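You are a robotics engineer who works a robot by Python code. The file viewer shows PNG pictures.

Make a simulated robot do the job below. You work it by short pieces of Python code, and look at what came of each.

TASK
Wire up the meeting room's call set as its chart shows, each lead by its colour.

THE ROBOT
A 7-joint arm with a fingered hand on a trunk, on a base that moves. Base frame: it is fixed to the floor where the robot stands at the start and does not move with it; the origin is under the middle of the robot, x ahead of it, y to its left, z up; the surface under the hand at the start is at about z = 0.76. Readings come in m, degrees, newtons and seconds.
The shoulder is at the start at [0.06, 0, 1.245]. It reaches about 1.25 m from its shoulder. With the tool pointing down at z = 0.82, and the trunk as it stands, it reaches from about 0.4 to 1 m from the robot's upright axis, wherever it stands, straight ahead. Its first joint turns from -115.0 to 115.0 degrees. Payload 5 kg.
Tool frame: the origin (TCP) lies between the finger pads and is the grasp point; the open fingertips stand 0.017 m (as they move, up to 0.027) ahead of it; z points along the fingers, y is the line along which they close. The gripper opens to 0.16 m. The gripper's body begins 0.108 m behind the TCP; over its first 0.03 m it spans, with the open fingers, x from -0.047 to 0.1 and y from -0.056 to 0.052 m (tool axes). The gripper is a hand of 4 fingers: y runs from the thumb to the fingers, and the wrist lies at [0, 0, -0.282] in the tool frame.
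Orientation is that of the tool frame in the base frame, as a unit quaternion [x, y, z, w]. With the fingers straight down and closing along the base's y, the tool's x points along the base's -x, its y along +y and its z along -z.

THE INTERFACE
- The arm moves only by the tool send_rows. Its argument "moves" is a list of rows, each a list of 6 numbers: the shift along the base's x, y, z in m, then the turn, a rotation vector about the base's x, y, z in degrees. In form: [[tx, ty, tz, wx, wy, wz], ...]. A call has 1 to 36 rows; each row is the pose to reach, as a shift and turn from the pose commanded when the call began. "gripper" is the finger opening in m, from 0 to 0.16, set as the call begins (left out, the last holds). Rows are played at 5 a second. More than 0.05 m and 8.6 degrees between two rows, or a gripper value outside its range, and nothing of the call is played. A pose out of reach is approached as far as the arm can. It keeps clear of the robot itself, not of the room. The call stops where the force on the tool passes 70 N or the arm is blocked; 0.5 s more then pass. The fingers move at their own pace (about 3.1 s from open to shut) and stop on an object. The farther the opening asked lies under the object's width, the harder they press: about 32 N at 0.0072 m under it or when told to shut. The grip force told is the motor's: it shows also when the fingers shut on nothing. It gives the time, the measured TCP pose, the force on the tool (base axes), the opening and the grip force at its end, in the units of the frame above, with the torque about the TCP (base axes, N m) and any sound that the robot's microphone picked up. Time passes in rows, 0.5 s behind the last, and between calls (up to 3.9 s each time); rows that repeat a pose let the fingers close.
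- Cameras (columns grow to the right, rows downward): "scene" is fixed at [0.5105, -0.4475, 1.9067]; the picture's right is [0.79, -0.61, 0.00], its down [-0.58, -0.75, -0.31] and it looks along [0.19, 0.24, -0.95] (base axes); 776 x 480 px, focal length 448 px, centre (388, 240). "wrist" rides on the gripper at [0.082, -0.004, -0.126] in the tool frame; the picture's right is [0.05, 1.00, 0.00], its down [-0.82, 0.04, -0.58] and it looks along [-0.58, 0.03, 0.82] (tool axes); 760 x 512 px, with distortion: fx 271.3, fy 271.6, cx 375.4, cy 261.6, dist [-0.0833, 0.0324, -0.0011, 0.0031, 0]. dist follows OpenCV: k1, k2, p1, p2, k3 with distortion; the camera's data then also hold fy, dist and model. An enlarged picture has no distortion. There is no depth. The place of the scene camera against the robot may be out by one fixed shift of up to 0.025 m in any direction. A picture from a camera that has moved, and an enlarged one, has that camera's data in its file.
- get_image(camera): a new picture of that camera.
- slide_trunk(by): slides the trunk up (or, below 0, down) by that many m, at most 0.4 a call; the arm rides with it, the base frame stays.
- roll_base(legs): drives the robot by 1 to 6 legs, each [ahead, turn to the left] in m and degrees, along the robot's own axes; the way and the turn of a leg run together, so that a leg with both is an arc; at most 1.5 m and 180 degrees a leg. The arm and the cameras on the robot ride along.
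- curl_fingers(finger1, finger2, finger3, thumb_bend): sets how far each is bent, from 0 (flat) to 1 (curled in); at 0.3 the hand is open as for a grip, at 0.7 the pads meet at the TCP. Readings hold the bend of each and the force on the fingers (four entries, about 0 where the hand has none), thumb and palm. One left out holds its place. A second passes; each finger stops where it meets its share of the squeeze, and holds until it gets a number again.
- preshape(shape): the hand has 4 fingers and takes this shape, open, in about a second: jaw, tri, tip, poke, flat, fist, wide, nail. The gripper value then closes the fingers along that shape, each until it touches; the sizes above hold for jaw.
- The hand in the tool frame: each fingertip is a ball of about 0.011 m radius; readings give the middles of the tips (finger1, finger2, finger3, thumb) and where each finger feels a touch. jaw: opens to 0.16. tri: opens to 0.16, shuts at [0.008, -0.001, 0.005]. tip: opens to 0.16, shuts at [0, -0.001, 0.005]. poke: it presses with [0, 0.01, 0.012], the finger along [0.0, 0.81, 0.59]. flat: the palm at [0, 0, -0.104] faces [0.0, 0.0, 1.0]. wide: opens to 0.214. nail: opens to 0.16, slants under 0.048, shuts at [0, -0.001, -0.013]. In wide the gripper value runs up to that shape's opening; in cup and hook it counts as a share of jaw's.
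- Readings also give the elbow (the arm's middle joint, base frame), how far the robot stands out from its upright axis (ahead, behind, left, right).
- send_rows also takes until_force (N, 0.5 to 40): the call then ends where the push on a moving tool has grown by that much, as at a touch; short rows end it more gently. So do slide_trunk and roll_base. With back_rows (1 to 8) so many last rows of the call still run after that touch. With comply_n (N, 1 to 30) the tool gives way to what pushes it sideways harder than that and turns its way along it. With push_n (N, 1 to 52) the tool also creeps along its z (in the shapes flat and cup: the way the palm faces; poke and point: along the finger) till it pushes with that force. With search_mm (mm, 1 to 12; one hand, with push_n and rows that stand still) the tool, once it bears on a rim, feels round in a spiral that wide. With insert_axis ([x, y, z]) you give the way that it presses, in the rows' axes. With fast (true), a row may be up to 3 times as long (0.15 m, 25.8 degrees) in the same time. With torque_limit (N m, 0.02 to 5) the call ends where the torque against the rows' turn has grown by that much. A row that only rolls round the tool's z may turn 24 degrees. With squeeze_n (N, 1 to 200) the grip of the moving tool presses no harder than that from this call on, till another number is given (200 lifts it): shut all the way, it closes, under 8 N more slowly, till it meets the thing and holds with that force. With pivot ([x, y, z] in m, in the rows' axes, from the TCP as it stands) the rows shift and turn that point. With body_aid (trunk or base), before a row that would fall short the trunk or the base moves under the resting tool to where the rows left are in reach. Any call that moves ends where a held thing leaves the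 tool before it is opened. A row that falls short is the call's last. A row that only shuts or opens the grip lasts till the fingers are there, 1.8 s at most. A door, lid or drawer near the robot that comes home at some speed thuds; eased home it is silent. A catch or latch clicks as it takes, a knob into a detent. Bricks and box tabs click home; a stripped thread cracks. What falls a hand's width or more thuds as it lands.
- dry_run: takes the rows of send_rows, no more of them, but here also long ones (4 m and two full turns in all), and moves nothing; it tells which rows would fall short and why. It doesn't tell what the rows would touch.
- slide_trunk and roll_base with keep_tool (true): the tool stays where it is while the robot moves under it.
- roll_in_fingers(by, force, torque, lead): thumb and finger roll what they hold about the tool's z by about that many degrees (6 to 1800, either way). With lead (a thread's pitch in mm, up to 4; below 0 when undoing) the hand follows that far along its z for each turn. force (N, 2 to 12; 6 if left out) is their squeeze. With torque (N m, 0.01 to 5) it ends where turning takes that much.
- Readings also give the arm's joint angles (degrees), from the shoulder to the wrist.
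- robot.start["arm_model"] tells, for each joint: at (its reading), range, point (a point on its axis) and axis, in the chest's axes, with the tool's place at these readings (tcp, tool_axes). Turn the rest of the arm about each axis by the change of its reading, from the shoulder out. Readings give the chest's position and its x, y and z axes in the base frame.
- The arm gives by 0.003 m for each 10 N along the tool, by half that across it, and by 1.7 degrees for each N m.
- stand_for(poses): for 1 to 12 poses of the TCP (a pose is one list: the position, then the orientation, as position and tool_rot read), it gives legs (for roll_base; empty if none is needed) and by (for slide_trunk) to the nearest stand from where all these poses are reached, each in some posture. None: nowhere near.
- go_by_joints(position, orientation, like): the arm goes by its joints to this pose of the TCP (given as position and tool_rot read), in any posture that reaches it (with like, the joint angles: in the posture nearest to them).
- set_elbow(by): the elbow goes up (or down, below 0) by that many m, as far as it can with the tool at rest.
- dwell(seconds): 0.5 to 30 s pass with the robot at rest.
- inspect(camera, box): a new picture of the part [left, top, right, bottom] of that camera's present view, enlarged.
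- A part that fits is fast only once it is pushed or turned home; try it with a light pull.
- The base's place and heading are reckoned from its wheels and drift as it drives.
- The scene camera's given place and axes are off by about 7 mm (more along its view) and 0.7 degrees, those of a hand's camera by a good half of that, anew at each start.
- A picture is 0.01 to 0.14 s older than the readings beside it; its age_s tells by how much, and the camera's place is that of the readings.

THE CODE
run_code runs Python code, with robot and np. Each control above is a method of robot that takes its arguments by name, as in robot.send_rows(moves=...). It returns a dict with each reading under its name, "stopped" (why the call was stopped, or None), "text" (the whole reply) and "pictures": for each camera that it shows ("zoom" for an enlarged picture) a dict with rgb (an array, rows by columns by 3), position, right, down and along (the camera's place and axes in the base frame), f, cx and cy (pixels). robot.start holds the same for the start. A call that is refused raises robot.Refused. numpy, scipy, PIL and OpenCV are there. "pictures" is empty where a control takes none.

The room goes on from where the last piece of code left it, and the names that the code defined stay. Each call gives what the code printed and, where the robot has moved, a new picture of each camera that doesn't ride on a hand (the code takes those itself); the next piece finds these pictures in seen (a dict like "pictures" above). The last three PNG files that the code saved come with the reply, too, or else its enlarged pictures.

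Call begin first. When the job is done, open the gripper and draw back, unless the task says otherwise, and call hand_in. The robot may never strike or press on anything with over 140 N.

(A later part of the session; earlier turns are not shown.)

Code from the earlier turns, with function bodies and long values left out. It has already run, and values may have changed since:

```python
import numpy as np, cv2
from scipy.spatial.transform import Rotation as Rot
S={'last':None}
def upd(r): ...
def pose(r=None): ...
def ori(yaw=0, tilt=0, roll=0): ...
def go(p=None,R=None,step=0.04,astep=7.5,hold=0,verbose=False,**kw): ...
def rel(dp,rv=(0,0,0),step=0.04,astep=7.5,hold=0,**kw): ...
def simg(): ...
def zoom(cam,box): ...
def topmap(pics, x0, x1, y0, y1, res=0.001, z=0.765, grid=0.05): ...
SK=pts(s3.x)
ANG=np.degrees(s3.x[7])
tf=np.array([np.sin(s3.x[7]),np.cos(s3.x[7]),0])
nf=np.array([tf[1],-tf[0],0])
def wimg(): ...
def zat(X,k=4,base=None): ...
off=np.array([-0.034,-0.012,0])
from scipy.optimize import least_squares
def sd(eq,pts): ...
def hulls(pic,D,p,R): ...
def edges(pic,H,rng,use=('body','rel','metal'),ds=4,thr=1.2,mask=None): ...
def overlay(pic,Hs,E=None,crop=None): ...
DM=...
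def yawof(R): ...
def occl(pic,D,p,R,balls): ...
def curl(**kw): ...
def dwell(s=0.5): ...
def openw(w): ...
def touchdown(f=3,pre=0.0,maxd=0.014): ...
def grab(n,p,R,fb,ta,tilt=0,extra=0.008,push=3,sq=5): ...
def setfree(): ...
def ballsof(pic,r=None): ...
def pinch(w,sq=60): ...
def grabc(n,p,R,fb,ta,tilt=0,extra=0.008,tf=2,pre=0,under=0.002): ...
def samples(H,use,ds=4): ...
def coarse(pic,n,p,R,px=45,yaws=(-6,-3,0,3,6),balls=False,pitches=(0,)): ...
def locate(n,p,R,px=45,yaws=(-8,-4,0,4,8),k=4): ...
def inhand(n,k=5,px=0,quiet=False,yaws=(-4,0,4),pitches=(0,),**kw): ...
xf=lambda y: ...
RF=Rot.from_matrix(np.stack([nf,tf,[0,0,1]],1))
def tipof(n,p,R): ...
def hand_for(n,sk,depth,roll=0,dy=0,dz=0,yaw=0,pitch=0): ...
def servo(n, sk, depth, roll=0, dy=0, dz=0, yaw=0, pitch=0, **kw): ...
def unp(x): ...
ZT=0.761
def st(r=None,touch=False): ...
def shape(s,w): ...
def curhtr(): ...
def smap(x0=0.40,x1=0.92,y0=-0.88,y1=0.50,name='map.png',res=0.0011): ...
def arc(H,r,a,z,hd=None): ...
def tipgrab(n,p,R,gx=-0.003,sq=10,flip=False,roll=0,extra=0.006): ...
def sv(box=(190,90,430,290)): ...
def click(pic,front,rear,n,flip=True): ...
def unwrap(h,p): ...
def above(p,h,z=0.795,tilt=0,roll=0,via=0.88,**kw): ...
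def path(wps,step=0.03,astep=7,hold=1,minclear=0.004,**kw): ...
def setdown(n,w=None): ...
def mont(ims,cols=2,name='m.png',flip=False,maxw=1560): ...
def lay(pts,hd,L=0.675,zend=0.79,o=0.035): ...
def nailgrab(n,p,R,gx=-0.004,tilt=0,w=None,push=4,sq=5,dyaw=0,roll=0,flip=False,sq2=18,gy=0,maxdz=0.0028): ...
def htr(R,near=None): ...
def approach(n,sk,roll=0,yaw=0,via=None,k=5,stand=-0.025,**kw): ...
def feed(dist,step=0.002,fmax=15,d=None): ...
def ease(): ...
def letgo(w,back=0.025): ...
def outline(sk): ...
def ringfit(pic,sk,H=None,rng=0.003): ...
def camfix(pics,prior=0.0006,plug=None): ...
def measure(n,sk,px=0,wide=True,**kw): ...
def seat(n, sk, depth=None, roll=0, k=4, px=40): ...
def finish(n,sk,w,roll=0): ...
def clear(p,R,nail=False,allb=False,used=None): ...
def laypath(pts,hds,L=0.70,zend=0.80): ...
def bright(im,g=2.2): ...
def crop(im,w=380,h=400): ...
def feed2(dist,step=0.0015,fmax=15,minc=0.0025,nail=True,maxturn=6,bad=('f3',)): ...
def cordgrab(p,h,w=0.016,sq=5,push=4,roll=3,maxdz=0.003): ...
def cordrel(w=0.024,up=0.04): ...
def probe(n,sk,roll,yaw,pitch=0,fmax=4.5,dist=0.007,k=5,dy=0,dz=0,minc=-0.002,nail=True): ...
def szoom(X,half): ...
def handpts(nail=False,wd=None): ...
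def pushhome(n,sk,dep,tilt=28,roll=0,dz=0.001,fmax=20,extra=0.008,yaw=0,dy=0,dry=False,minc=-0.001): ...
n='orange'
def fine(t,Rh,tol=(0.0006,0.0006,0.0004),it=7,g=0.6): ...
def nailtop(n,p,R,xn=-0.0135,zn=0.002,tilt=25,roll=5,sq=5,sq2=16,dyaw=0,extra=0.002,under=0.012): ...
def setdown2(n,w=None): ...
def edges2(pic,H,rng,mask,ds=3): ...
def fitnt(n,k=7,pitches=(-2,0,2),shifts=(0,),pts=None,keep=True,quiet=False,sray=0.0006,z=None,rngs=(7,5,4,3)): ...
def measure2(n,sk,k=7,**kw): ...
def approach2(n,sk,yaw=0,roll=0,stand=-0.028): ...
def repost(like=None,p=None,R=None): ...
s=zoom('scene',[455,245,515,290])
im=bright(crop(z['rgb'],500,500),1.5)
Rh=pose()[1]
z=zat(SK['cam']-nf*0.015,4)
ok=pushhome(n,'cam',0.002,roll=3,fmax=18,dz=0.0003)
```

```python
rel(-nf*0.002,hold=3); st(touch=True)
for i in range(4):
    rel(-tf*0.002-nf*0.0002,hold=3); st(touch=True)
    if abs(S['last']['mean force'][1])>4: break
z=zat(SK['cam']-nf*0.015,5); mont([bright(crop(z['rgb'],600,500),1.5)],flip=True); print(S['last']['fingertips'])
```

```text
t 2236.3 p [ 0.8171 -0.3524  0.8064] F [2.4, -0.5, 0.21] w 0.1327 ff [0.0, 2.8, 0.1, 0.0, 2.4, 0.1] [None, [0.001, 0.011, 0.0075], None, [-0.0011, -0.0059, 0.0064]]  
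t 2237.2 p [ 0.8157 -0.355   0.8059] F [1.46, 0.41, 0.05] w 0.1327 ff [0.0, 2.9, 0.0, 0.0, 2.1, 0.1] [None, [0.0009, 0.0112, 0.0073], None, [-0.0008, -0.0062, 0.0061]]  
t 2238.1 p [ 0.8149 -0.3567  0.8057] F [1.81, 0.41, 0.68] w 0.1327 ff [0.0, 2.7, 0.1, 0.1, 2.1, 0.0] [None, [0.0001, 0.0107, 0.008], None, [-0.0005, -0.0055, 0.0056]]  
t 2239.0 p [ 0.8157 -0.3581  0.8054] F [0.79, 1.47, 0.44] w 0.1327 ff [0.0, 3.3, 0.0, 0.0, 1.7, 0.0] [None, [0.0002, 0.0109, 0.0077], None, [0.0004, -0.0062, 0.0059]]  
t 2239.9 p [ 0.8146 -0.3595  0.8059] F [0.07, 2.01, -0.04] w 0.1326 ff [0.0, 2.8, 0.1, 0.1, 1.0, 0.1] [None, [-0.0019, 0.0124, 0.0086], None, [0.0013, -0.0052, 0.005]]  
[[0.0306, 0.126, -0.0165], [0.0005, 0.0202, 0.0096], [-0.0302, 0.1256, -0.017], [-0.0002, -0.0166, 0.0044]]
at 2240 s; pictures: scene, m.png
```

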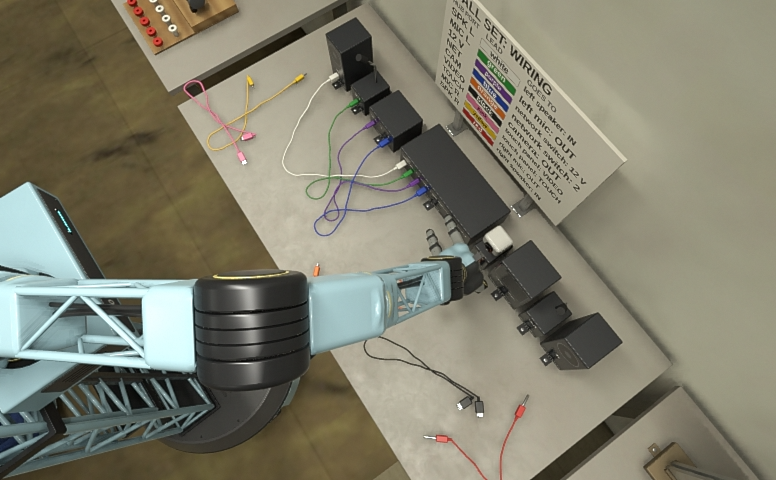

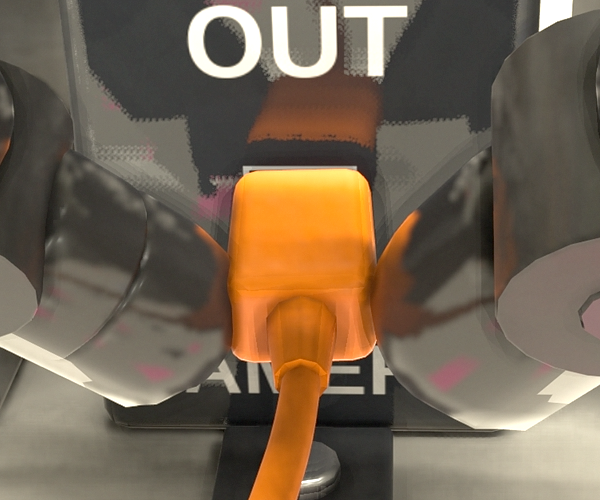

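```python
src='''
def seat2(n,sk,dep,k=5,roll=0):
    # plug pose as the hand camera sees it (no camera fix); free sideways
    D=DM[n]; w=wimg(); z=zat(SK[sk]-nf*0.022,k,w)
    def un(x):
        R=RF*Rot.from_euler('ZYX',x[1:4]/0.02); return SK[sk]+RF.apply([0,x[4],x[5]])-R.apply([D['L']/2+D['ml']-x[0],0,0]),R
    best=None
    for d0 in (dep-0.002,dep,dep+0.002):
      for y0 in (-0.0015,0,0.0015):
        x=np.array([d0,0,0,np.radians(roll)*0.02,y0,0]); m=occl(z,D,*un(x),ballsof(z))
        for rng in (10,6,4,3):
            E=edges(z,{kk:v for kk,v in hulls(z,D,*un(x)).items() if kk!='metal'},rng,('body','rel'),mask=m)
            def f(x):
                H=hulls(z,D,*un(x)); o=np.concatenate([sd(H[kk][1],E[kk]) for kk in E]); c=max(0.9,rng/4)
                return np.r_[np.sign(o)*c*np.sqrt(np.log1p((o/c)**2))*0.5,x[4]/0.002,x[5]/0.0002,x[1:3]/0.02/0.03,(x[3]/0.02-np.radians(roll))/0.1]
            s=least_squares(f,x,x_scale=0.001,max_nfev=8); x=s.x
        q=np.sum(np.abs(s.fun[:-5])<0.45)
        if best is None or q>best[0]: best=(q,x,E)
    q,x,E=best; S['ov']=[overlay(z,[hulls(z,D,*un(x))],[E])]; S['z']=z
    print(sk,'depth %.1f of %.1f'%(x[0]*1000,D['ml']*1000),'ypr',np.degrees(x[1:4]/0.02).round(1),'off',(x[4:]*1000).round(1),'q',q)
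    return x[0],un(x)
def tipat(pp,RR,gx,tilt,roll=0,dz=0,yaw=0):
    Rh=ori(-ANG+yaw,tilt,roll); return pp+RR.apply([gx,0,dz])-Rh.apply([0,0.0,0.005]),Rh
'''
open('h45.py','w').write(src); exec(src)
rel([0,0,0],gripper=0.025,squeeze_n=20,hold=3); st(touch=True)
Rh=pose()[1]; rel(Rh.apply([0,0,-0.02]),step=0.006); path([(pose()[0]-nf*0.008,-ANG,42,2)],astep=5); dwell()
dep,(pp,RR)=seat2(n,'cam',0.005); mont([bright(crop(S['ov'][0],600,500),1.5)],flip=True)
t,Rh=tipat(pp,RR,-0.0105,42,2); S['wd']=0.015; print(clear(t+nf*(DM[n]['ml']-dep+0.002),Rh,False,True)); S['wd']=None
```

```text
t 2241.9 p [ 0.8148 -0.3607  0.8057] F [-0.19, 0.39, 0.08] w 0.0252 ff [0.1, 0.0, 0.1, 0.0, 0.0, 0.0] None  
cam depth 4.4 of 8.6 ypr [ 2.8 -1.9 -0.2] off [ 0.3 -0.3] q 110
[(0.0016, 'f3', 'hub'), (0.0106, 'th', 'cam'), (0.0152, 'th', 'tp'), (0.0938, 'f1', 'plug h4')]
at 2245 s; pictures: scene, m.png
```

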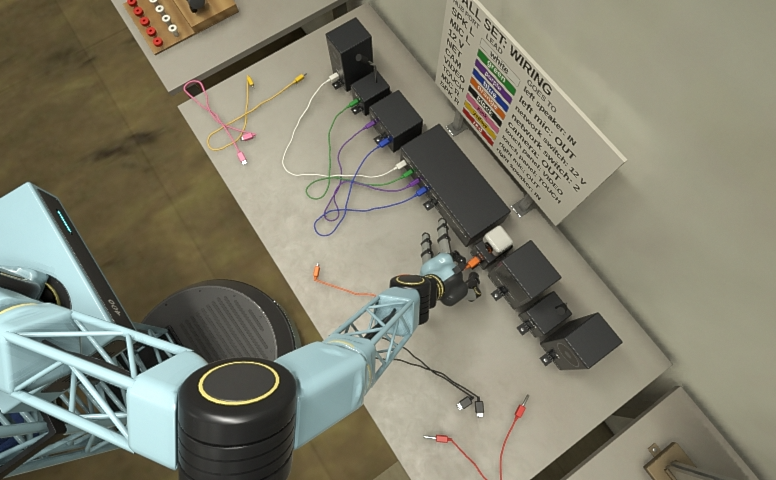

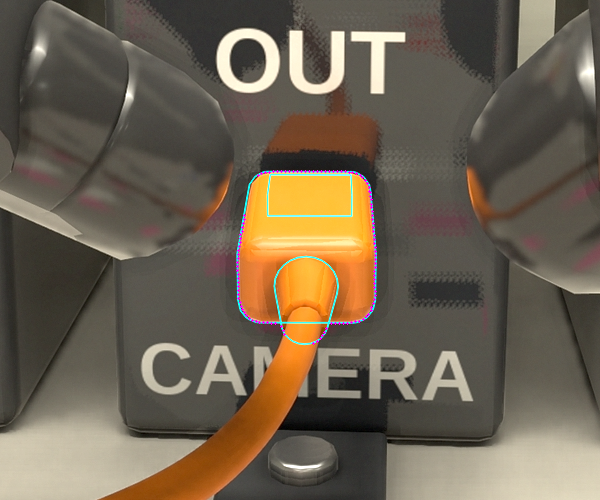

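```python
t,Rh=tipat(pp,RR,-0.0105,42,2,yaw=1.5); d0=S['z']['tcp']-pose()[0]
go(t-d0+[0,0,0.001],Rh,step=0.005,hold=3); e=fine(t-d0,Rh); st(touch=True)
im=bright(crop(zat(SK['cam']-nf*0.02,5)['rgb'],500,500),1.5)
rel([0,0,0],gripper=0.0,squeeze_n=6,hold=4); st(touch=True); rel([0,0,0],gripper=0.0,squeeze_n=18,hold=2); curl(finger1=0,finger3=0); st(touch=True)
ok=feed2(0.010,step=0.00125,fmax=19,minc=0.001,maxturn=1.5,nail=False); print(ok)
mont([im,bright(crop(zat(SK['cam']-nf*0.02,5)['rgb'],500,500),1.5)],flip=True)
```

```text
t 2252.2 p [ 0.8138 -0.3556  0.803 ] F [-0.09, 0.14, -0.21] w 0.0253 ff [0.1, 0.0, 0.0, 0.1, 0.1, 0.0] None  
t 2254.1 p [ 0.814  -0.3555  0.8029] F [0.03, 0.19, 0.13] w 0.0124 ff [0.1, 6.0, 0.0, 0.0, 5.9, 0.1] [None, [-0.0005, 0.0088, 0.0059], None, [-0.0007, -0.0086, 0.0054]]  
t 2256.0 p [ 0.8142 -0.3556  0.8029] F [0.99, 0.16, 0.45] w 0.1286 ff [0.0, 15.9, 0.0, 0.0, 15.8, 0.0] [None, [0.0005, 0.009, 0.0056], None, [0.0, -0.0081, 0.0035]]  
1.2/0.0:1.8(0.8,0.0) | 2.5/0.0:4.1(0.7,0.1) | 3.8/0.0:7.8(0.4,0.0) | 5.0/0.0:8.4(0.9,0.3) | 6.2/0.0:8.9(0.3,-0.1) | 7.5/0.0:9.2(0.9,-0.1) snap
t 2262.6 p [ 0.8172 -0.3556  0.8028] F [-9.15, 1.39, -0.11] w 0.1302 ff [0.1, 17.9, 0.1, 0.1, 17.1, 0.0] [None, [0.0015, 0.0093, 0.0059], None, [0.0004, -0.0085, 0.0036]]  snap
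[(0.0076, 'f3', 'hub'), (0.0137, 'th', 'cam'), (0.0197, 'th', 'tp'), (0.095, 'f3', 'plug h4')]
True
at 2263 s; pictures: scene, m.png
```

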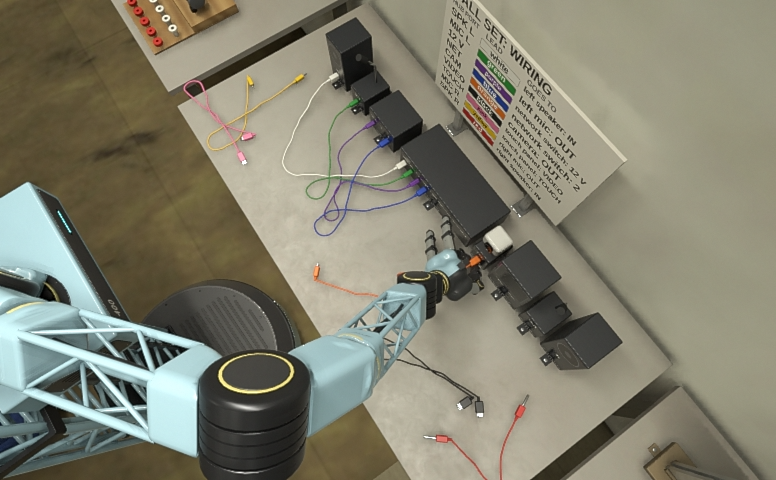

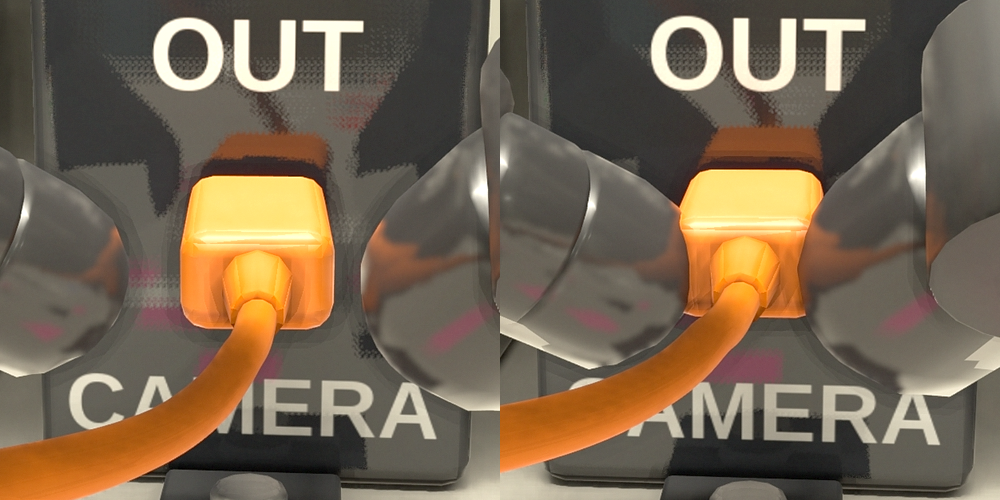

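```python
finish(n,'cam',0.024); st(touch=True); print(S['last']['joint angles'],S['last']['elbow'])
path([([0.76,-0.352,0.85],-3.3,12,0)],step=0.015,gripper=0.03); dwell()
dep,_=seat2(n,'cam',0.008); im=bright(crop(S['ov'][0],500,500),1.5)
s=simg(); s['position']=s['position']+off
p,R=click(s,(317,265),(316,276),n,flip=False); print(p,yawof(R))
path([([0.62,-0.22,0.95],20,0,0)],step=0.035); shape('nail',0.026); print(S['last']['joint angles'],S['last']['elbow'])
above(p,yawof(R),z=0.82); w=wimg()
mont([im,w['rgb']],flip=True)
```

```text
1.5:11.3(1.3,0.6) | 3.0:15.1(1.2,0.3)
t 2264.8 p [ 0.8198 -0.3562  0.804 ] F [-15.02, 2.08, 0.34] w 0.13 ff [0.1, 19.4, 0.0, 0.0, 18.3, 0.0]   
t 2267.9 p [ 0.819  -0.356   0.8042] F [-0.88, 0.94, 0.07] w 0.1301 ff [0.0, 18.1, 0.1, 0.1, 17.4, 0.0]   
t 2269.7 p [ 0.8191 -0.3561  0.804 ] F [-0.35, 0.23, 0.06] w 0.0247 ff [0.0, 0.1, 0.1, 0.1, 0.0, 0.0]   
t 2272.0 p [ 0.7761 -0.3536  0.8343] F [-0.9, 0.5, -0.4] w 0.0247 ff [0.0, 0.0, 0.0, 0.0, 0.1, 0.0] None  
[60.7, 68.0, 34.7, 102.1, -5.6, -13.6, -135.5] [0.3158, -0.4021, 1.4162]
cam depth 9.3 of 8.6 ypr [-0.1 -0.1 -0.8] off [ 0.1 -0. ] q 122
[ 0.501  -0.1223  0.7669] 50.14227748747178
[23.6, 39.7, 2.5, 112.7, -3.3, 27.6, -128.7] [0.3848, -0.1381, 1.6212]
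at 2283 s; pictures: scene, m.png
```

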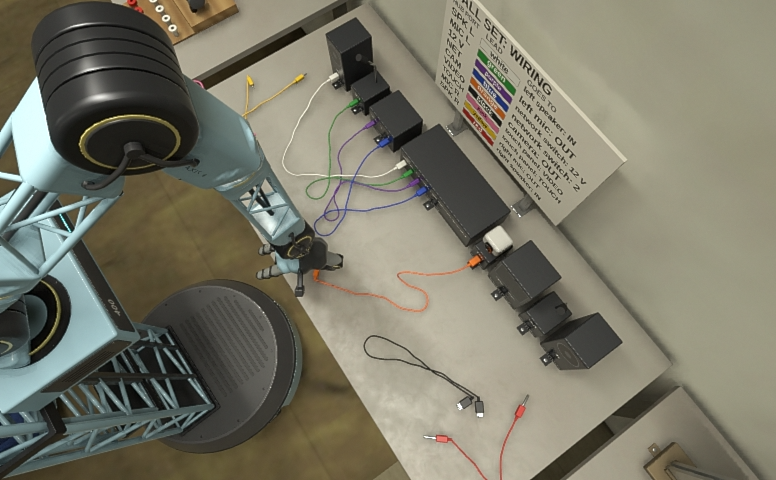

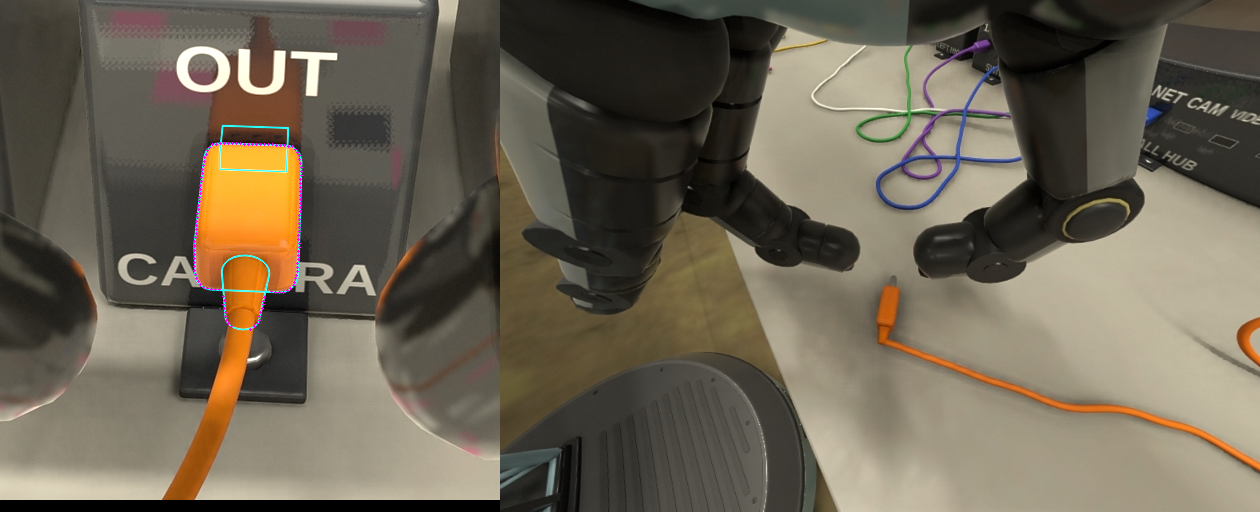

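```python
DM['orangeS']=dict(DM['orange'],W=DM['orange']['H'],H=DM['orange']['W'],mw=0.0045,mh=0.012)
p,R=click(w,(390,287),(386,322),'orangeS'); above(p,yawof(R),z=0.805); p,R=locate('orangeS',p,R,px=60,yaws=(-12,-6,0,6,12)); lov=crop(S['lov'],500,500)
rel([0,0,0.04],step=0.02); upd(robot.preshape(shape='poke')); dwell(3); print(S['last']['fingertips'],S['last']['bend'],pose()[0])
w=wimg(); mont([lov,w['rgb']],flip=True)
```

```text
located [ 0.4991 -0.1222  0.7696] 43.6
[[0.0299, 0.0147, -0.04], [0.0, 0.0144, -0.0402], [-0.0303, 0.0134, -0.0391], [-0.0004, 0.0005, 0.0041]] [0.81, 0.81, 0.81, 0.35] [ 0.5011 -0.1227  0.8447]
at 2290 s; pictures: scene, m.png
```

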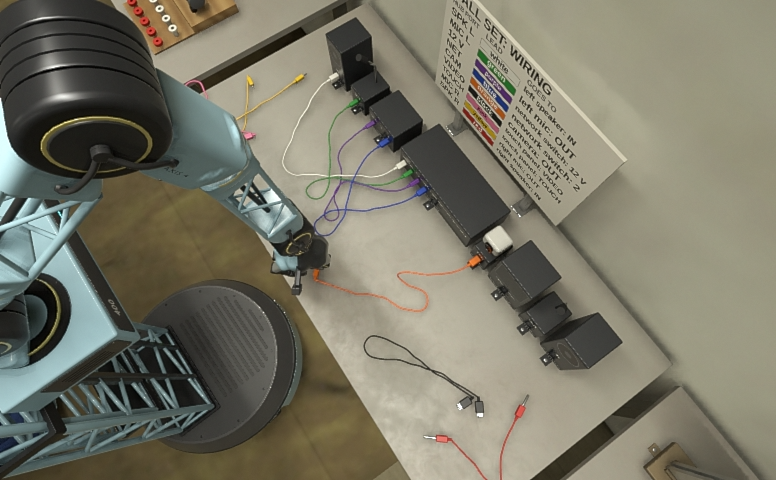

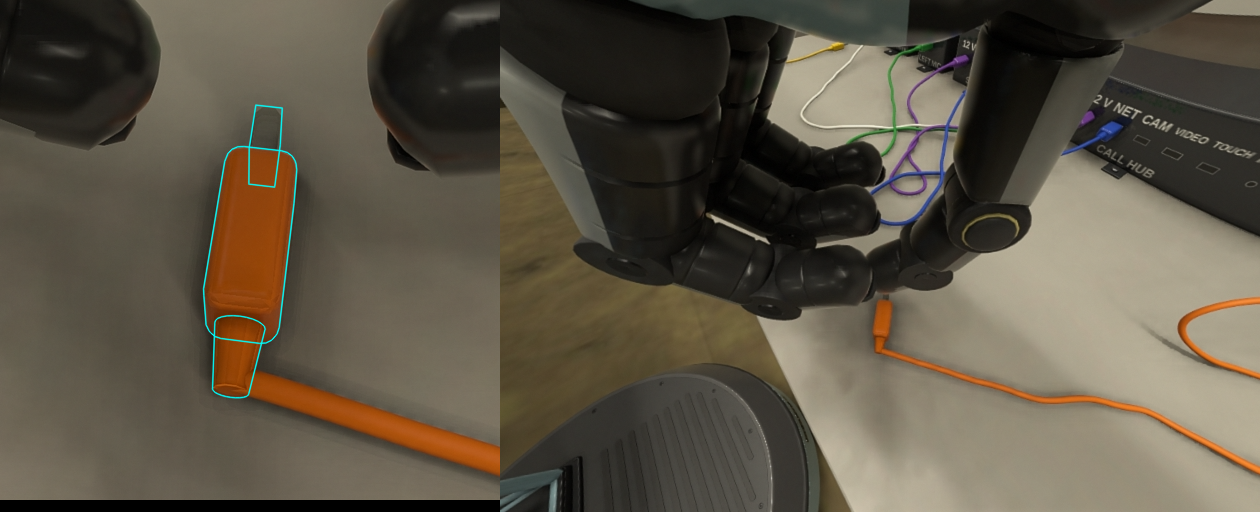

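```python
upd(robot.preshape(shape='jaw')); dwell(2); curl(finger1=0,finger3=0,thumb_bend=0,finger2=0.28); dwell(3); ft=np.array(S['last']['fingertips']); print(ft)
h=yawof(R); Rh=ori(h,0,0); rt=R.apply([0,-1,0])
c=p+rt*0.003+R.apply([-0.002,0,0]); c[2]=ZT+0.0172+0.0102
t=c-Rh.apply(ft[1]); print(t)
go(t+[0,0,0.03],Rh,step=0.02); go(t+[0,0,0.005],Rh,step=0.008,hold=3); fine(t+[0,0,0.004],Rh)
r=touchdown(1.2,maxd=0.008); st(touch=True)
r=rel(rt*0.020,step=0.0015,push_n=1.5); st(touch=True)
rel([0,0,0.03],step=0.008,hold=2)
z=zat(p+rt*0.012,4); mont([crop(z['rgb'],600,500)],flip=True)
```

```text
[[ 0.0299  0.1262 -0.0156]
 [ 0.      0.0931  0.0056]
 [-0.0302  0.1253 -0.0164]
 [-0.0004 -0.1119 -0.0087]]
[ 0.5639 -0.1932  0.794 ]
t 2308.0 p [ 0.5629 -0.1935  0.791 ] F [-0.2, -0.6, 0.4] w 0.2257 ff [0.1, 0.4, 0.0, 0.1, 0.0, 0.0] [None, [0.0002, 0.0939, 0.0147], None, None] STOP stopped in row 8: the force on the tool changed by as much a 
t 2311.1 p [ 0.5779 -0.2076  0.787 ] F [0.2, -0.4, 0.2] w 0.2257 ff [0.0, 0.0, 0.0, 0.0, 0.1, 0.0] None
at 2312 s; pictures: scene, m.png
```

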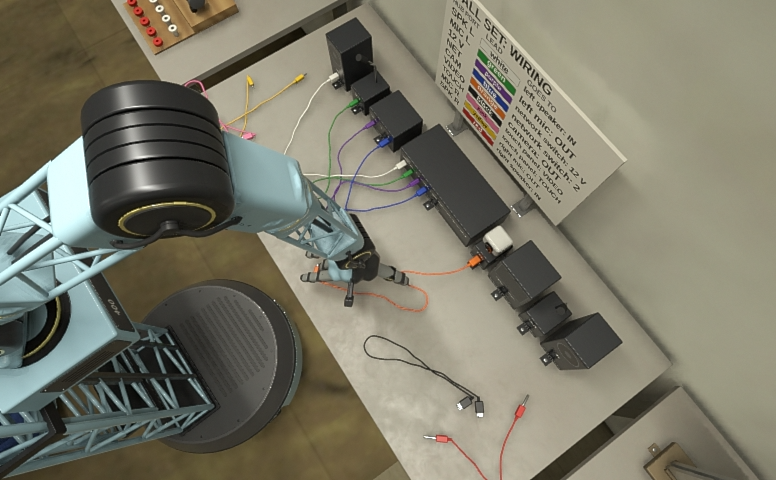

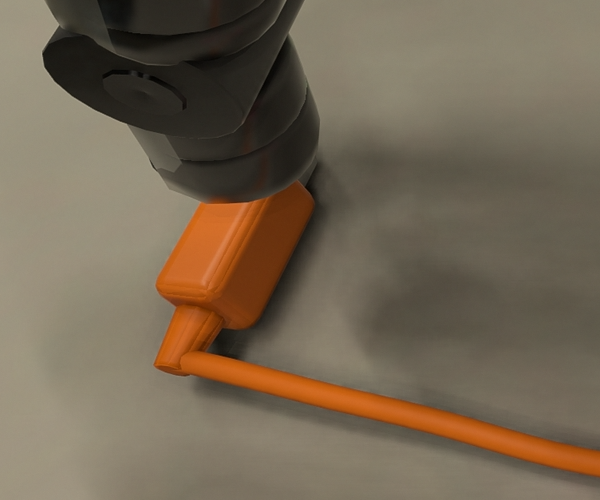

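```python
p,R=locate('orangeS',p,R,px=60,yaws=(-12,-6,0,6,12)); lov=crop(S['lov'],500,500)
rt=R.apply([0,-1,0]); c=p+rt*0.000+R.apply([-0.002,0,0]); c[2]=ZT+0.0172+0.0102; ft=np.array(S['last']['fingertips'])
t=c-Rh.apply(ft[1]); go(t+[0,0,0.02],Rh,step=0.02); go(t+[0,0,0.004],Rh,step=0.008,hold=3); fine(t+[0,0,0.003],Rh)
rel([0,0,0],push_n=3,hold=12); st(touch=True)
for i in range(5):
    r=rel(rt*0.004,step=0.001,push_n=3,hold=1); st(touch=True)
rel([0,0,0.03],step=0.008,hold=2)
z=zat(p+rt*0.012,4); mont([lov,crop(z['rgb'],600,500)],flip=True)
```

```text
located [ 0.4988 -0.1219  0.7696] 40.0
t 2323.5 p [ 0.5619 -0.1888  0.7891] F [0.16, -0.03, 0.89] w 0.2257 ff [0.0, 1.4, 0.0, 0.1, 0.0, 0.1] [None, [-0.0006, 0.0956, 0.013], None, None]  
t 2325.2 p [ 0.5641 -0.1926  0.7896] F [-0.3, 1.1, 4.2] w 0.2257 ff [0.1, 3.7, 0.0, 0.1, 0.0, 0.0] [None, [0.0, 0.0957, 0.0126], None, None]  
t 2326.7 p [ 0.5667 -0.1952  0.7907] F [-1.0, 0.3, 5.1] w 0.2257 ff [0.0, 4.5, 0.0, 0.1, 0.1, 0.0] [None, [-0.0008, 0.0953, 0.0135], None, None]  
t 2328.2 p [ 0.5704 -0.1986  0.79  ] F [0.4, -0.6, 5.1] w 0.2257 ff [0.1, 4.8, 0.1, 0.0, 0.0, 0.0] [None, [0.001, 0.0989, 0.0124], None, None]  
t 2329.7 p [ 0.5723 -0.2025  0.7918] F [0.8, -0.4, 6.0] w 0.2257 ff [0.0, 9.5, 0.1, 0.0, 0.0, 0.0] [None, [0.0042, 0.0988, 0.0137], None, None]  
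t 2331.2 p [ 0.5741 -0.2054  0.788 ] F [1.2, -0.4, 2.0] w 0.2257 ff [0.0, 1.7, 0.0, 0.0, 0.0, 0.0] [None, [-0.0012, 0.0958, 0.0157], None, None]
at 2333 s; pictures: scene, m.png
```

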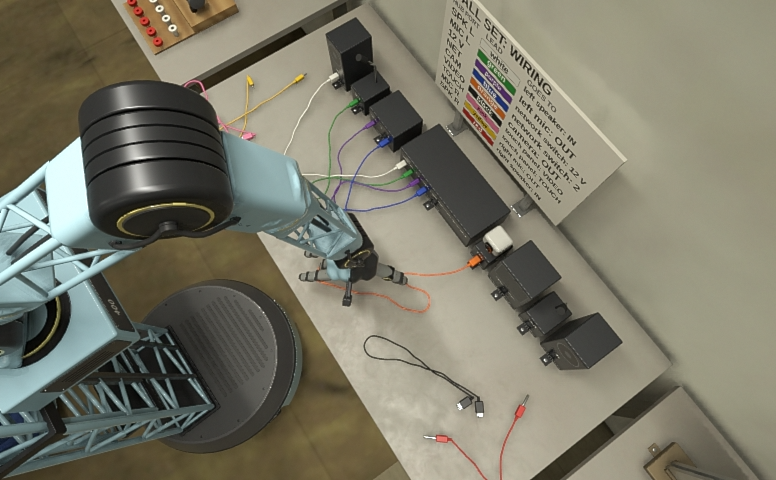

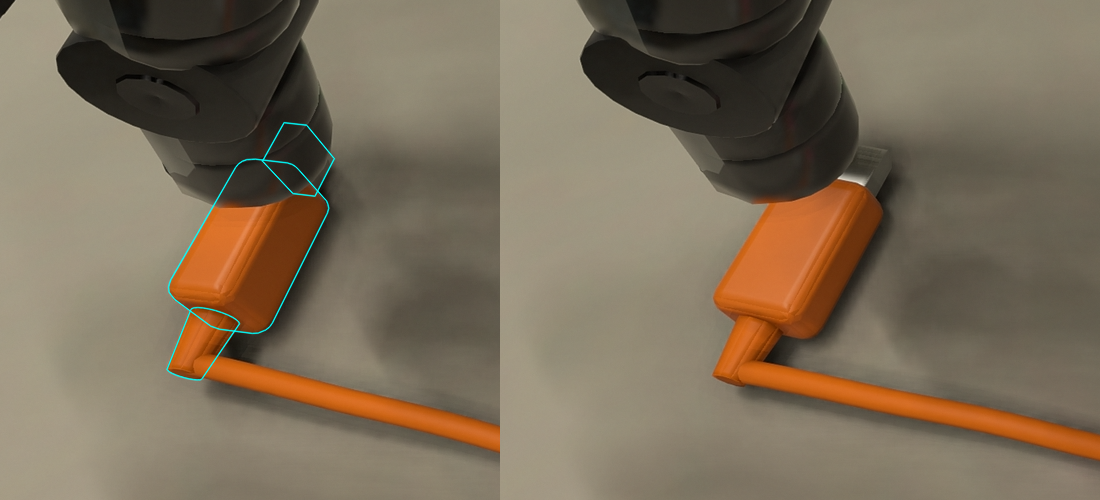

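```python
rel([0,0,0.03],step=0.015); shape('nail',0.026)
p=p+rt*0.016; p[2]=ZT+0.0059
above(p,yawof(R),z=0.805,via=0.83); p,R=locate(n,p,R,px=70,yaws=(-12,-6,0,6,12)); lov=crop(S['lov'],500,500)
nailgrab(n,p,R,gx=0.0,roll=2)
rel([0,0,0.02],step=0.01,hold=1); dwell(); pp,RR=inhand(n,px=30,k=4); st(touch=True)
path([([0.53,-0.16,0.86],45),([0.60,-0.22,0.86],45),([0.70,-0.185,0.80],40)],step=0.015,astep=5); dwell()
p,R=setdown(n,w=0.026); w=wimg(); mont([crop(S['lov'],500,500),w['rgb']],flip=True)
```

```text
located [ 0.5042 -0.1298  0.7669] 34.9
t 2346.3 p [ 0.5018 -0.1289  0.7596] F [-0.8, -0.3, 2.0] w 0.0245 ff [0.1, 0.0, 0.1, 0.0, 1.7, 0.1] [None, None, None, [0.0, -0.0251, -0.0029]] STOP stopped in row 19: the force on the tool changed by as much  
touch dz -0.0001
t 2349.0 p [ 0.4999 -0.1287  0.7585] F [-0.49, 1.68, 4.43] w 0.0136 ff [0.3, 4.0, 3.6, 0.0, 4.3, 0.0] [None, [0.0001, 0.0073, -0.0118], [-0.0296, 0.11, 0.0055], [0.0001, -0.0104, -0.0133]]  
t 2351.9 p [ 0.5016 -0.1289  0.7689] F [-0.01, 0.17, 0.11] w 0.1322 ff [0.0, 15.4, 0.0, 0.0, 15.3, 0.0] [None, [-0.0007, 0.0078, -0.012], None, [0.0007, -0.0088, -0.0142]]  
in hand [-1.9 -0.6 -6.8] rel [-0.3 -0.3 -2.3] world [ 0.5041 -0.1288  0.7969] [34.4 -0.3  0.1] q 121 0.99
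t 2353.4 p [ 0.5017 -0.1292  0.7903] F [-0.4, -0.11, 0.01] w 0.1332 ff [0.0, 15.5, 0.0, 0.0, 15.3, 0.0] [None, [-0.0003, 0.0077, -0.011], None, [0.0, -0.0092, -0.0133]]  
t 2363.3 p [ 0.7003 -0.1866  0.7585] F [-0.3, 0.3, 0.5] w 0.1331 ff [0.0, 15.6, 0.3, 0.1, 15.5, 0.0]  STOP stopped in row 10: the force on the tool changed by as much  
located [ 0.7018 -0.1849  0.7669] 40.1
at 2366 s; pictures: scene, m.png
```

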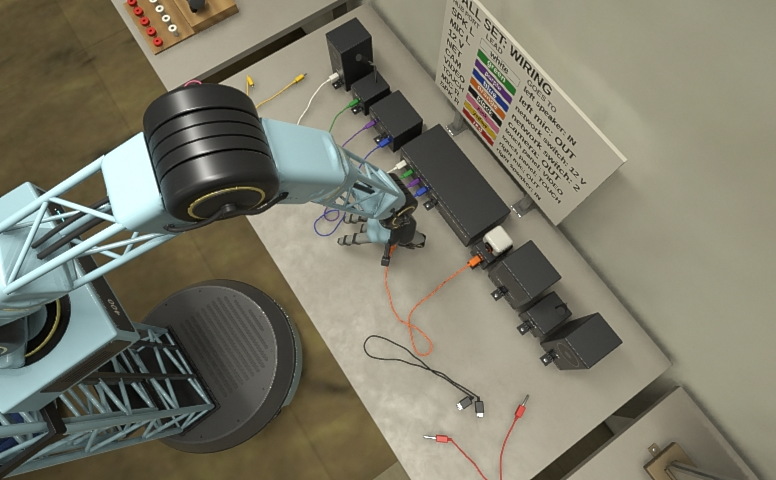

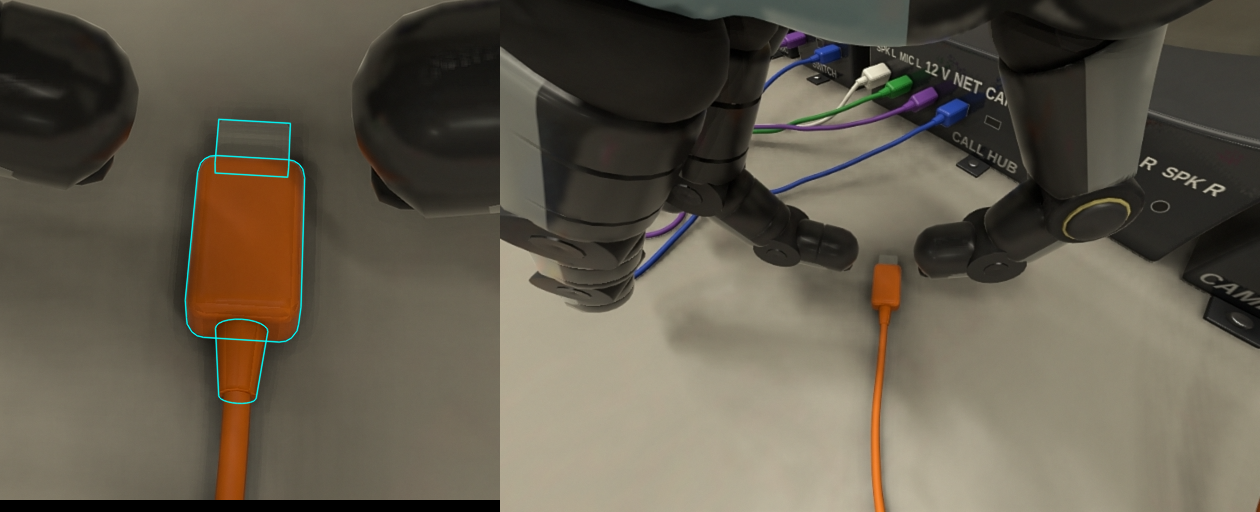

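```python
path([(np.r_[p[:2],0.805],yawof(R),35,6)],astep=6)
nailtop(n,p,R,xn=-0.0145,zn=0.0006,tilt=35,roll=6)
rel([0,0,0.02],step=0.01,hold=1); dwell(); S['ih']=(S['ih'][0]+[0,0,0.0006],S['ih'][1]); S['qray']=S['ih'][0].copy()
pp,RR=fitnt(n,shifts=(-0.0007,0,0.0007)); st(touch=True)
mont([bright(crop(S['ov'][0],500,500),1.2)],flip=True)
for dep in (0.005,0.009):
    t,Rh=hand_for(n,'h5',dep,0); print(round(dep,3),np.round(htr(Rh),1),clear(t,Rh,True,True))
```

```text
t 2378.2 p [ 0.6929 -0.192   0.7662] F [0.17, -0.41, -0.18] w 0.0192 ff [0.0, 0.0, 0.1, 0.1, 0.0, 0.0] None  
err [1.8 0.4 0.6]
planned [-9.7 -0.3  6. ] [-0.  35.3 -6.2]
t 2380.3 p [ 0.691  -0.191   0.7673] F [-0.49, 0.55, 1.35] w 0.01 ff [3.8, 3.1, 0.0, 0.1, 3.2, 0.0] [[0.0349, 0.1131, 0.001], [-0.004, 0.0069, -0.0027], None, [-0.001, -0.0104, -0.0023]]  
t 2383.5 p [ 0.6912 -0.1922  0.7785] F [0.11, 0.21, 0.13] w 0.1257 ff [0.1, 13.3, 0.0, 0.1, 13.1, 0.1] [None, [-0.0033, 0.0078, -0.0011], None, [-0.0024, -0.0091, -0.0022]]  
[[0.0001, 0.0149, -0.0117], [0.0, -0.0173, -0.0139]]
nt [-10.1  -1.6   6.4] rel [-4.6 35.8 -7.9] n {'rel': 15, 'body': 106, 'metal': 0} q 0.88 pri [ 0.4 -0.1  0.2]
t 2384.8 p [ 0.6905 -0.1927  0.7991] F [0.31, -0.06, 0.17] w 0.1277 ff [0.0, 13.3, 0.0, 0.0, 13.1, 0.0] [None, [-0.0046, 0.0076, -0.0009], None, [-0.0027, -0.0083, -0.0019]]  
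0.005 [ 0.4 36.3  5.2] [(0.002, 'f2', 'plug h4'), (0.0104, 'f3', 'hub'), (0.0121, 'f1', 'plug h1'), (0.0166, 'f2', 'plug h3')]
0.009 [ 0.4 36.3  5.2] [(0.0002, 'f2', 'plug h4'), (0.0064, 'f3', 'hub'), (0.0083, 'f1', 'plug h1'), (0.0143, 'f2', 'plug h3')]
at 2385 s; pictures: scene, m.png
```

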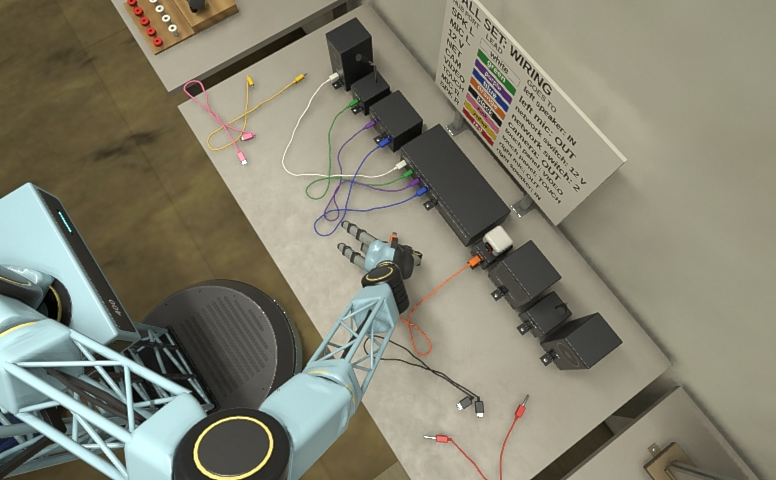

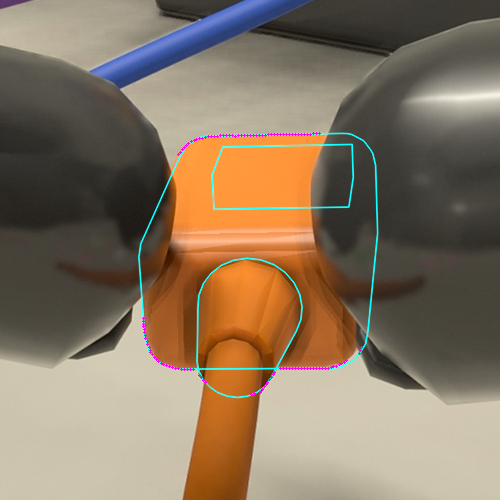

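```python
path([([0.70,-0.18,0.83],25,36,6),([0.74,-0.155,0.84],1,36,5)],step=0.012,astep=5); dwell(); print(S['last']['joint angles'],S['last']['elbow'])
ims=approach2(n,'h5'); mont(ims,flip=True); print(clear(*pose(),True,True))
```

```text
[42.5, 59.3, 27.4, 116.6, 1.4, -21.6, -124.6] [0.4069, -0.2901, 1.4813]
t 2389.9 p [ 0.7954 -0.1523  0.8   ] F [-0.33, -0.15, 0.14] w 0.1277 ff [0.1, 13.6, 0.0, 0.0, 13.0, 0.0]   
tip [-28.4   0.3  -0.2] ypr [ 0.5 -0.4  0.9] ih [-10.1  -1.5   6.4] [-4.  35.6 -6.9] cam [0. 0. 0.] [] q 121 0.87
tip [-13.8  -0.    0.9] ypr [0.1 0.1 0.3] ih [-10.1  -1.5   6.4] [-3.9 35.5 -6.8] cam [0. 0. 0.] [] q 124 0.88
tip [-4.7 -0.4 -0.1] ypr [-0.4 -0.  -0.5] ih [-10.1  -1.5   6.4] [-4.  35.5 -6.9] cam [0.1 0.3 0.4] ['h5'] q 121 0.91
t 2392.7 p [ 0.8189 -0.1539  0.8002] F [0.06, 0.19, -0.06] w 0.1277 ff [0.1, 13.5, 0.0, 0.0, 13.2, 0.1]   
[(0.0026, 'f2', 'plug h4'), (0.0175, 'f2', 'plug h3'), (0.0175, 'f3', 'plug h1'), (0.018, 'f3', 'hub')]
at 2393 s; pictures: scene, m.png
```

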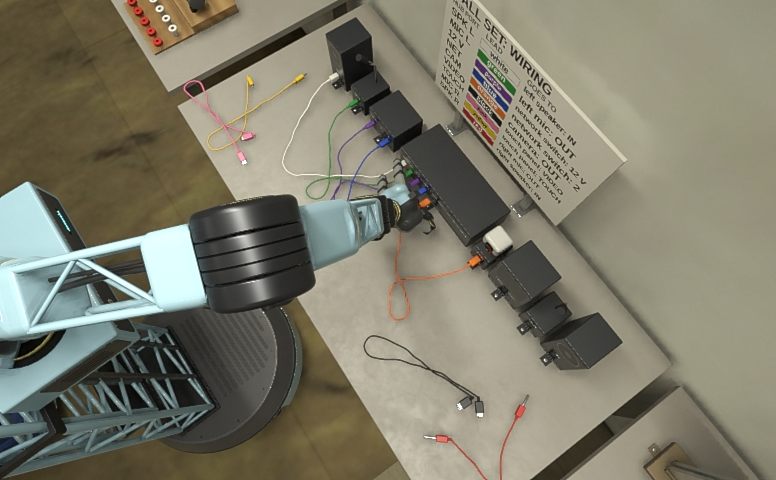

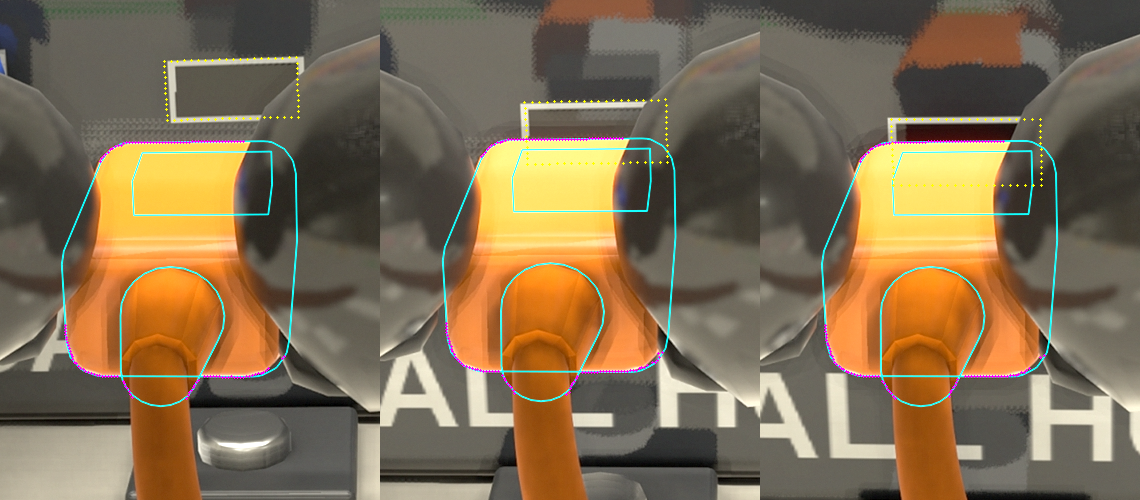

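```python
rel(RF.apply([0.002,0.0003,0.0001]),hold=3); p0=pose()[0]
ok=feed(0.009,step=0.001,fmax=9.5); st(touch=True); print('went',(pose()[0]-p0)@nf, clear(*pose(),True,True))
z=zat(SK['h5']-nf*0.008,7); mont([bright(crop(z['rgb'],500,500),1.5)],flip=True)
```

```text
1.0:0.2(0.2,0.5) | 2.0:1.5(-0.2,0.1) | 3.0:2.4(0.4,0.1) | 4.0:4.5(0.9,0.7) | 5.0:5.6(0.8,0.4) | 6.0:6.4(-0.3,0.4) | 7.0:6.4(0.6,0.6) | 8.0:8.6(0.0,0.6) | 9.0:9.0(0.3,0.9)
t 2401.6 p [ 0.8261 -0.1553  0.7994] F [-8.98, 0.86, 0.9] w 0.1277 ff [0.0, 17.0, 0.1, 0.1, 15.4, 0.0]   
t 2401.6 p [ 0.8261 -0.1553  0.7994] F [-8.98, 0.86, 0.9] w 0.1277 ff [0.0, 17.0, 0.1, 0.1, 15.4, 0.0] [None, [-0.0035, 0.0079, -0.0021], None, [-0.0032, -0.0089, -0.0022]]  
went 0.0063817357970657965 [(0.001, 'f2', 'plug h4'), (0.0106, 'f3', 'hub'), (0.0124, 'f1', 'plug h1'), (0.0164, 'f2', 'plug h3')]
at 2402 s; pictures: scene, m.png
```

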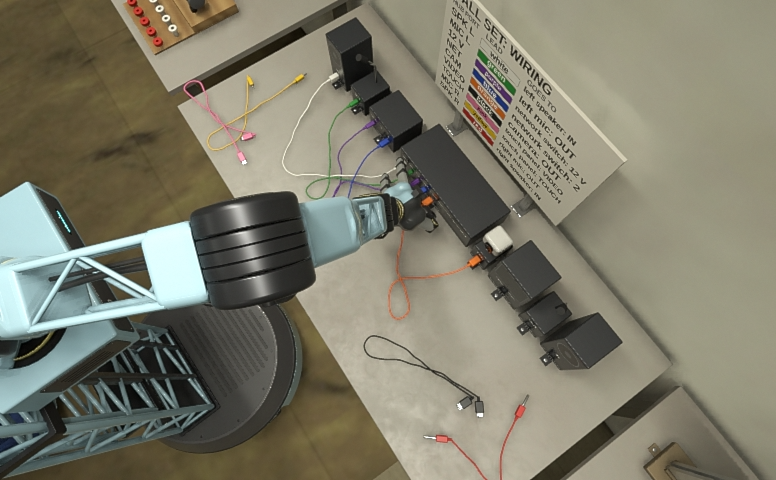

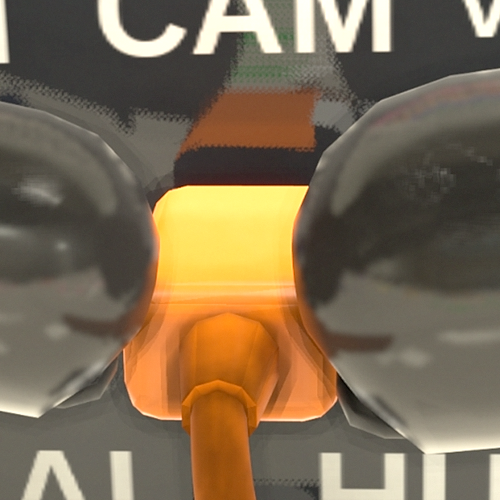

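```python
ok=feed(0.008,step=0.001,fmax=16); st(touch=True); print(ok,'went',(pose()[0]-p0)@nf, clear(*pose(),True,True))
z=zat(SK['h5']-nf*0.008,7); mont([bright(crop(z['rgb'],500,500),1.5)],flip=True)
```

```text
1.0:10.5(-0.4,1.2) | 2.0:11.4(-0.4,0.9) | 3.0:8.3(0.3,0.6) snap
t 2404.3 p [ 0.8295 -0.155   0.7998] F [-8.3, 0.79, 0.62] w 0.1276 ff [0.1, 17.6, 0.1, 0.0, 16.0, 0.1]   snap
t 2404.3 p [ 0.8295 -0.155   0.7998] F [-8.3, 0.79, 0.62] w 0.1276 ff [0.1, 17.6, 0.1, 0.0, 16.0, 0.1] [None, [-0.0028, 0.0077, -0.0017], None, [-0.0033, -0.0089, -0.0016]]  snap
True went 0.00975879670241593 [(0.0013, 'f2', 'plug h4'), (0.0072, 'f3', 'hub'), (0.009, 'f1', 'plug h1'), (0.0151, 'f2', 'plug h3')]
at 2404 s; pictures: scene, m.png
```

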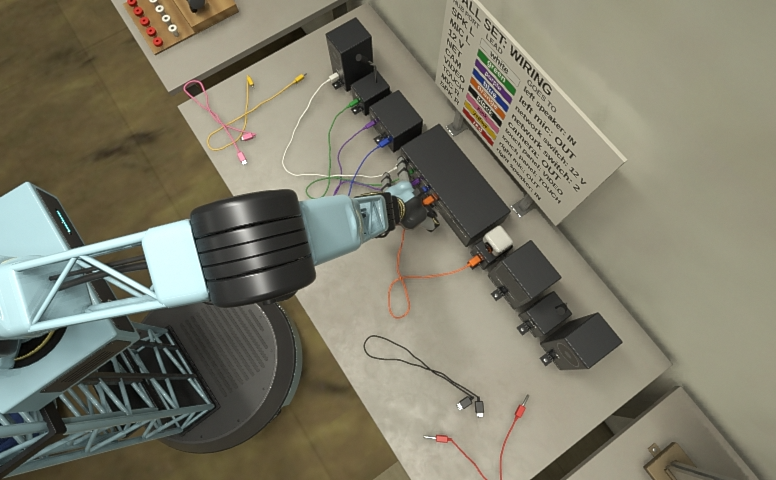

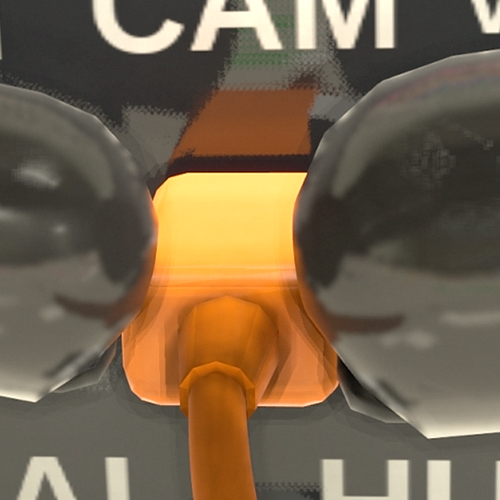

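```python
finish(n,'h5',0.014); st(touch=True)
path([([0.77,-0.152,0.85],-3.3,12,0)],step=0.015,gripper=0.04); dwell()
dep,_=seat2(n,'h5',0.008); im=bright(crop(S['ov'][0],500,500),1.5)
n='black'
path([([0.64,-0.35,0.98],-60,0,0)],step=0.035,gripper=0.028); above(np.array([0.605,-0.615]),-140,z=0.83); w=wimg()
m=topmap([w],0.50,0.72,-0.72,-0.48,res=0.0005,z=0.77)
mont([im,m[::-1,::-1],w['rgb']],flip=True)
```

```text
1.5:9.4(1.1,0.4) | 3.0:12.1(0.6,0.5)
t 2406.5 p [ 0.8315 -0.1556  0.8007] F [-12.05, 1.26, 0.53] w 0.1276 ff [0.1, 18.5, 0.1, 0.0, 16.7, 0.1]   
t 2409.4 p [ 0.8312 -0.1554  0.8006] F [1.64, -0.65, -0.06] w 0.1277 ff [0.1, 13.7, 0.1, 0.1, 14.5, 0.0]   
t 2411.0 p [ 0.8312 -0.1548  0.8003] F [0.47, -0.39, 0.32] w 0.0145 ff [0.0, 0.0, 0.1, 0.1, 0.1, 0.0]   
t 2413.2 p [ 0.7907 -0.1545  0.8347] F [0.0, 0.2, 1.0] w 0.0147 ff [0.0, 0.1, 0.0, 0.0, 0.0, 0.0] None  
h5 depth 9.2 of 8.6 ypr [-0.  -0.5 -0. ] off [-0.8 -0. ] q 118
at 2421 s; pictures: scene, m.png
```

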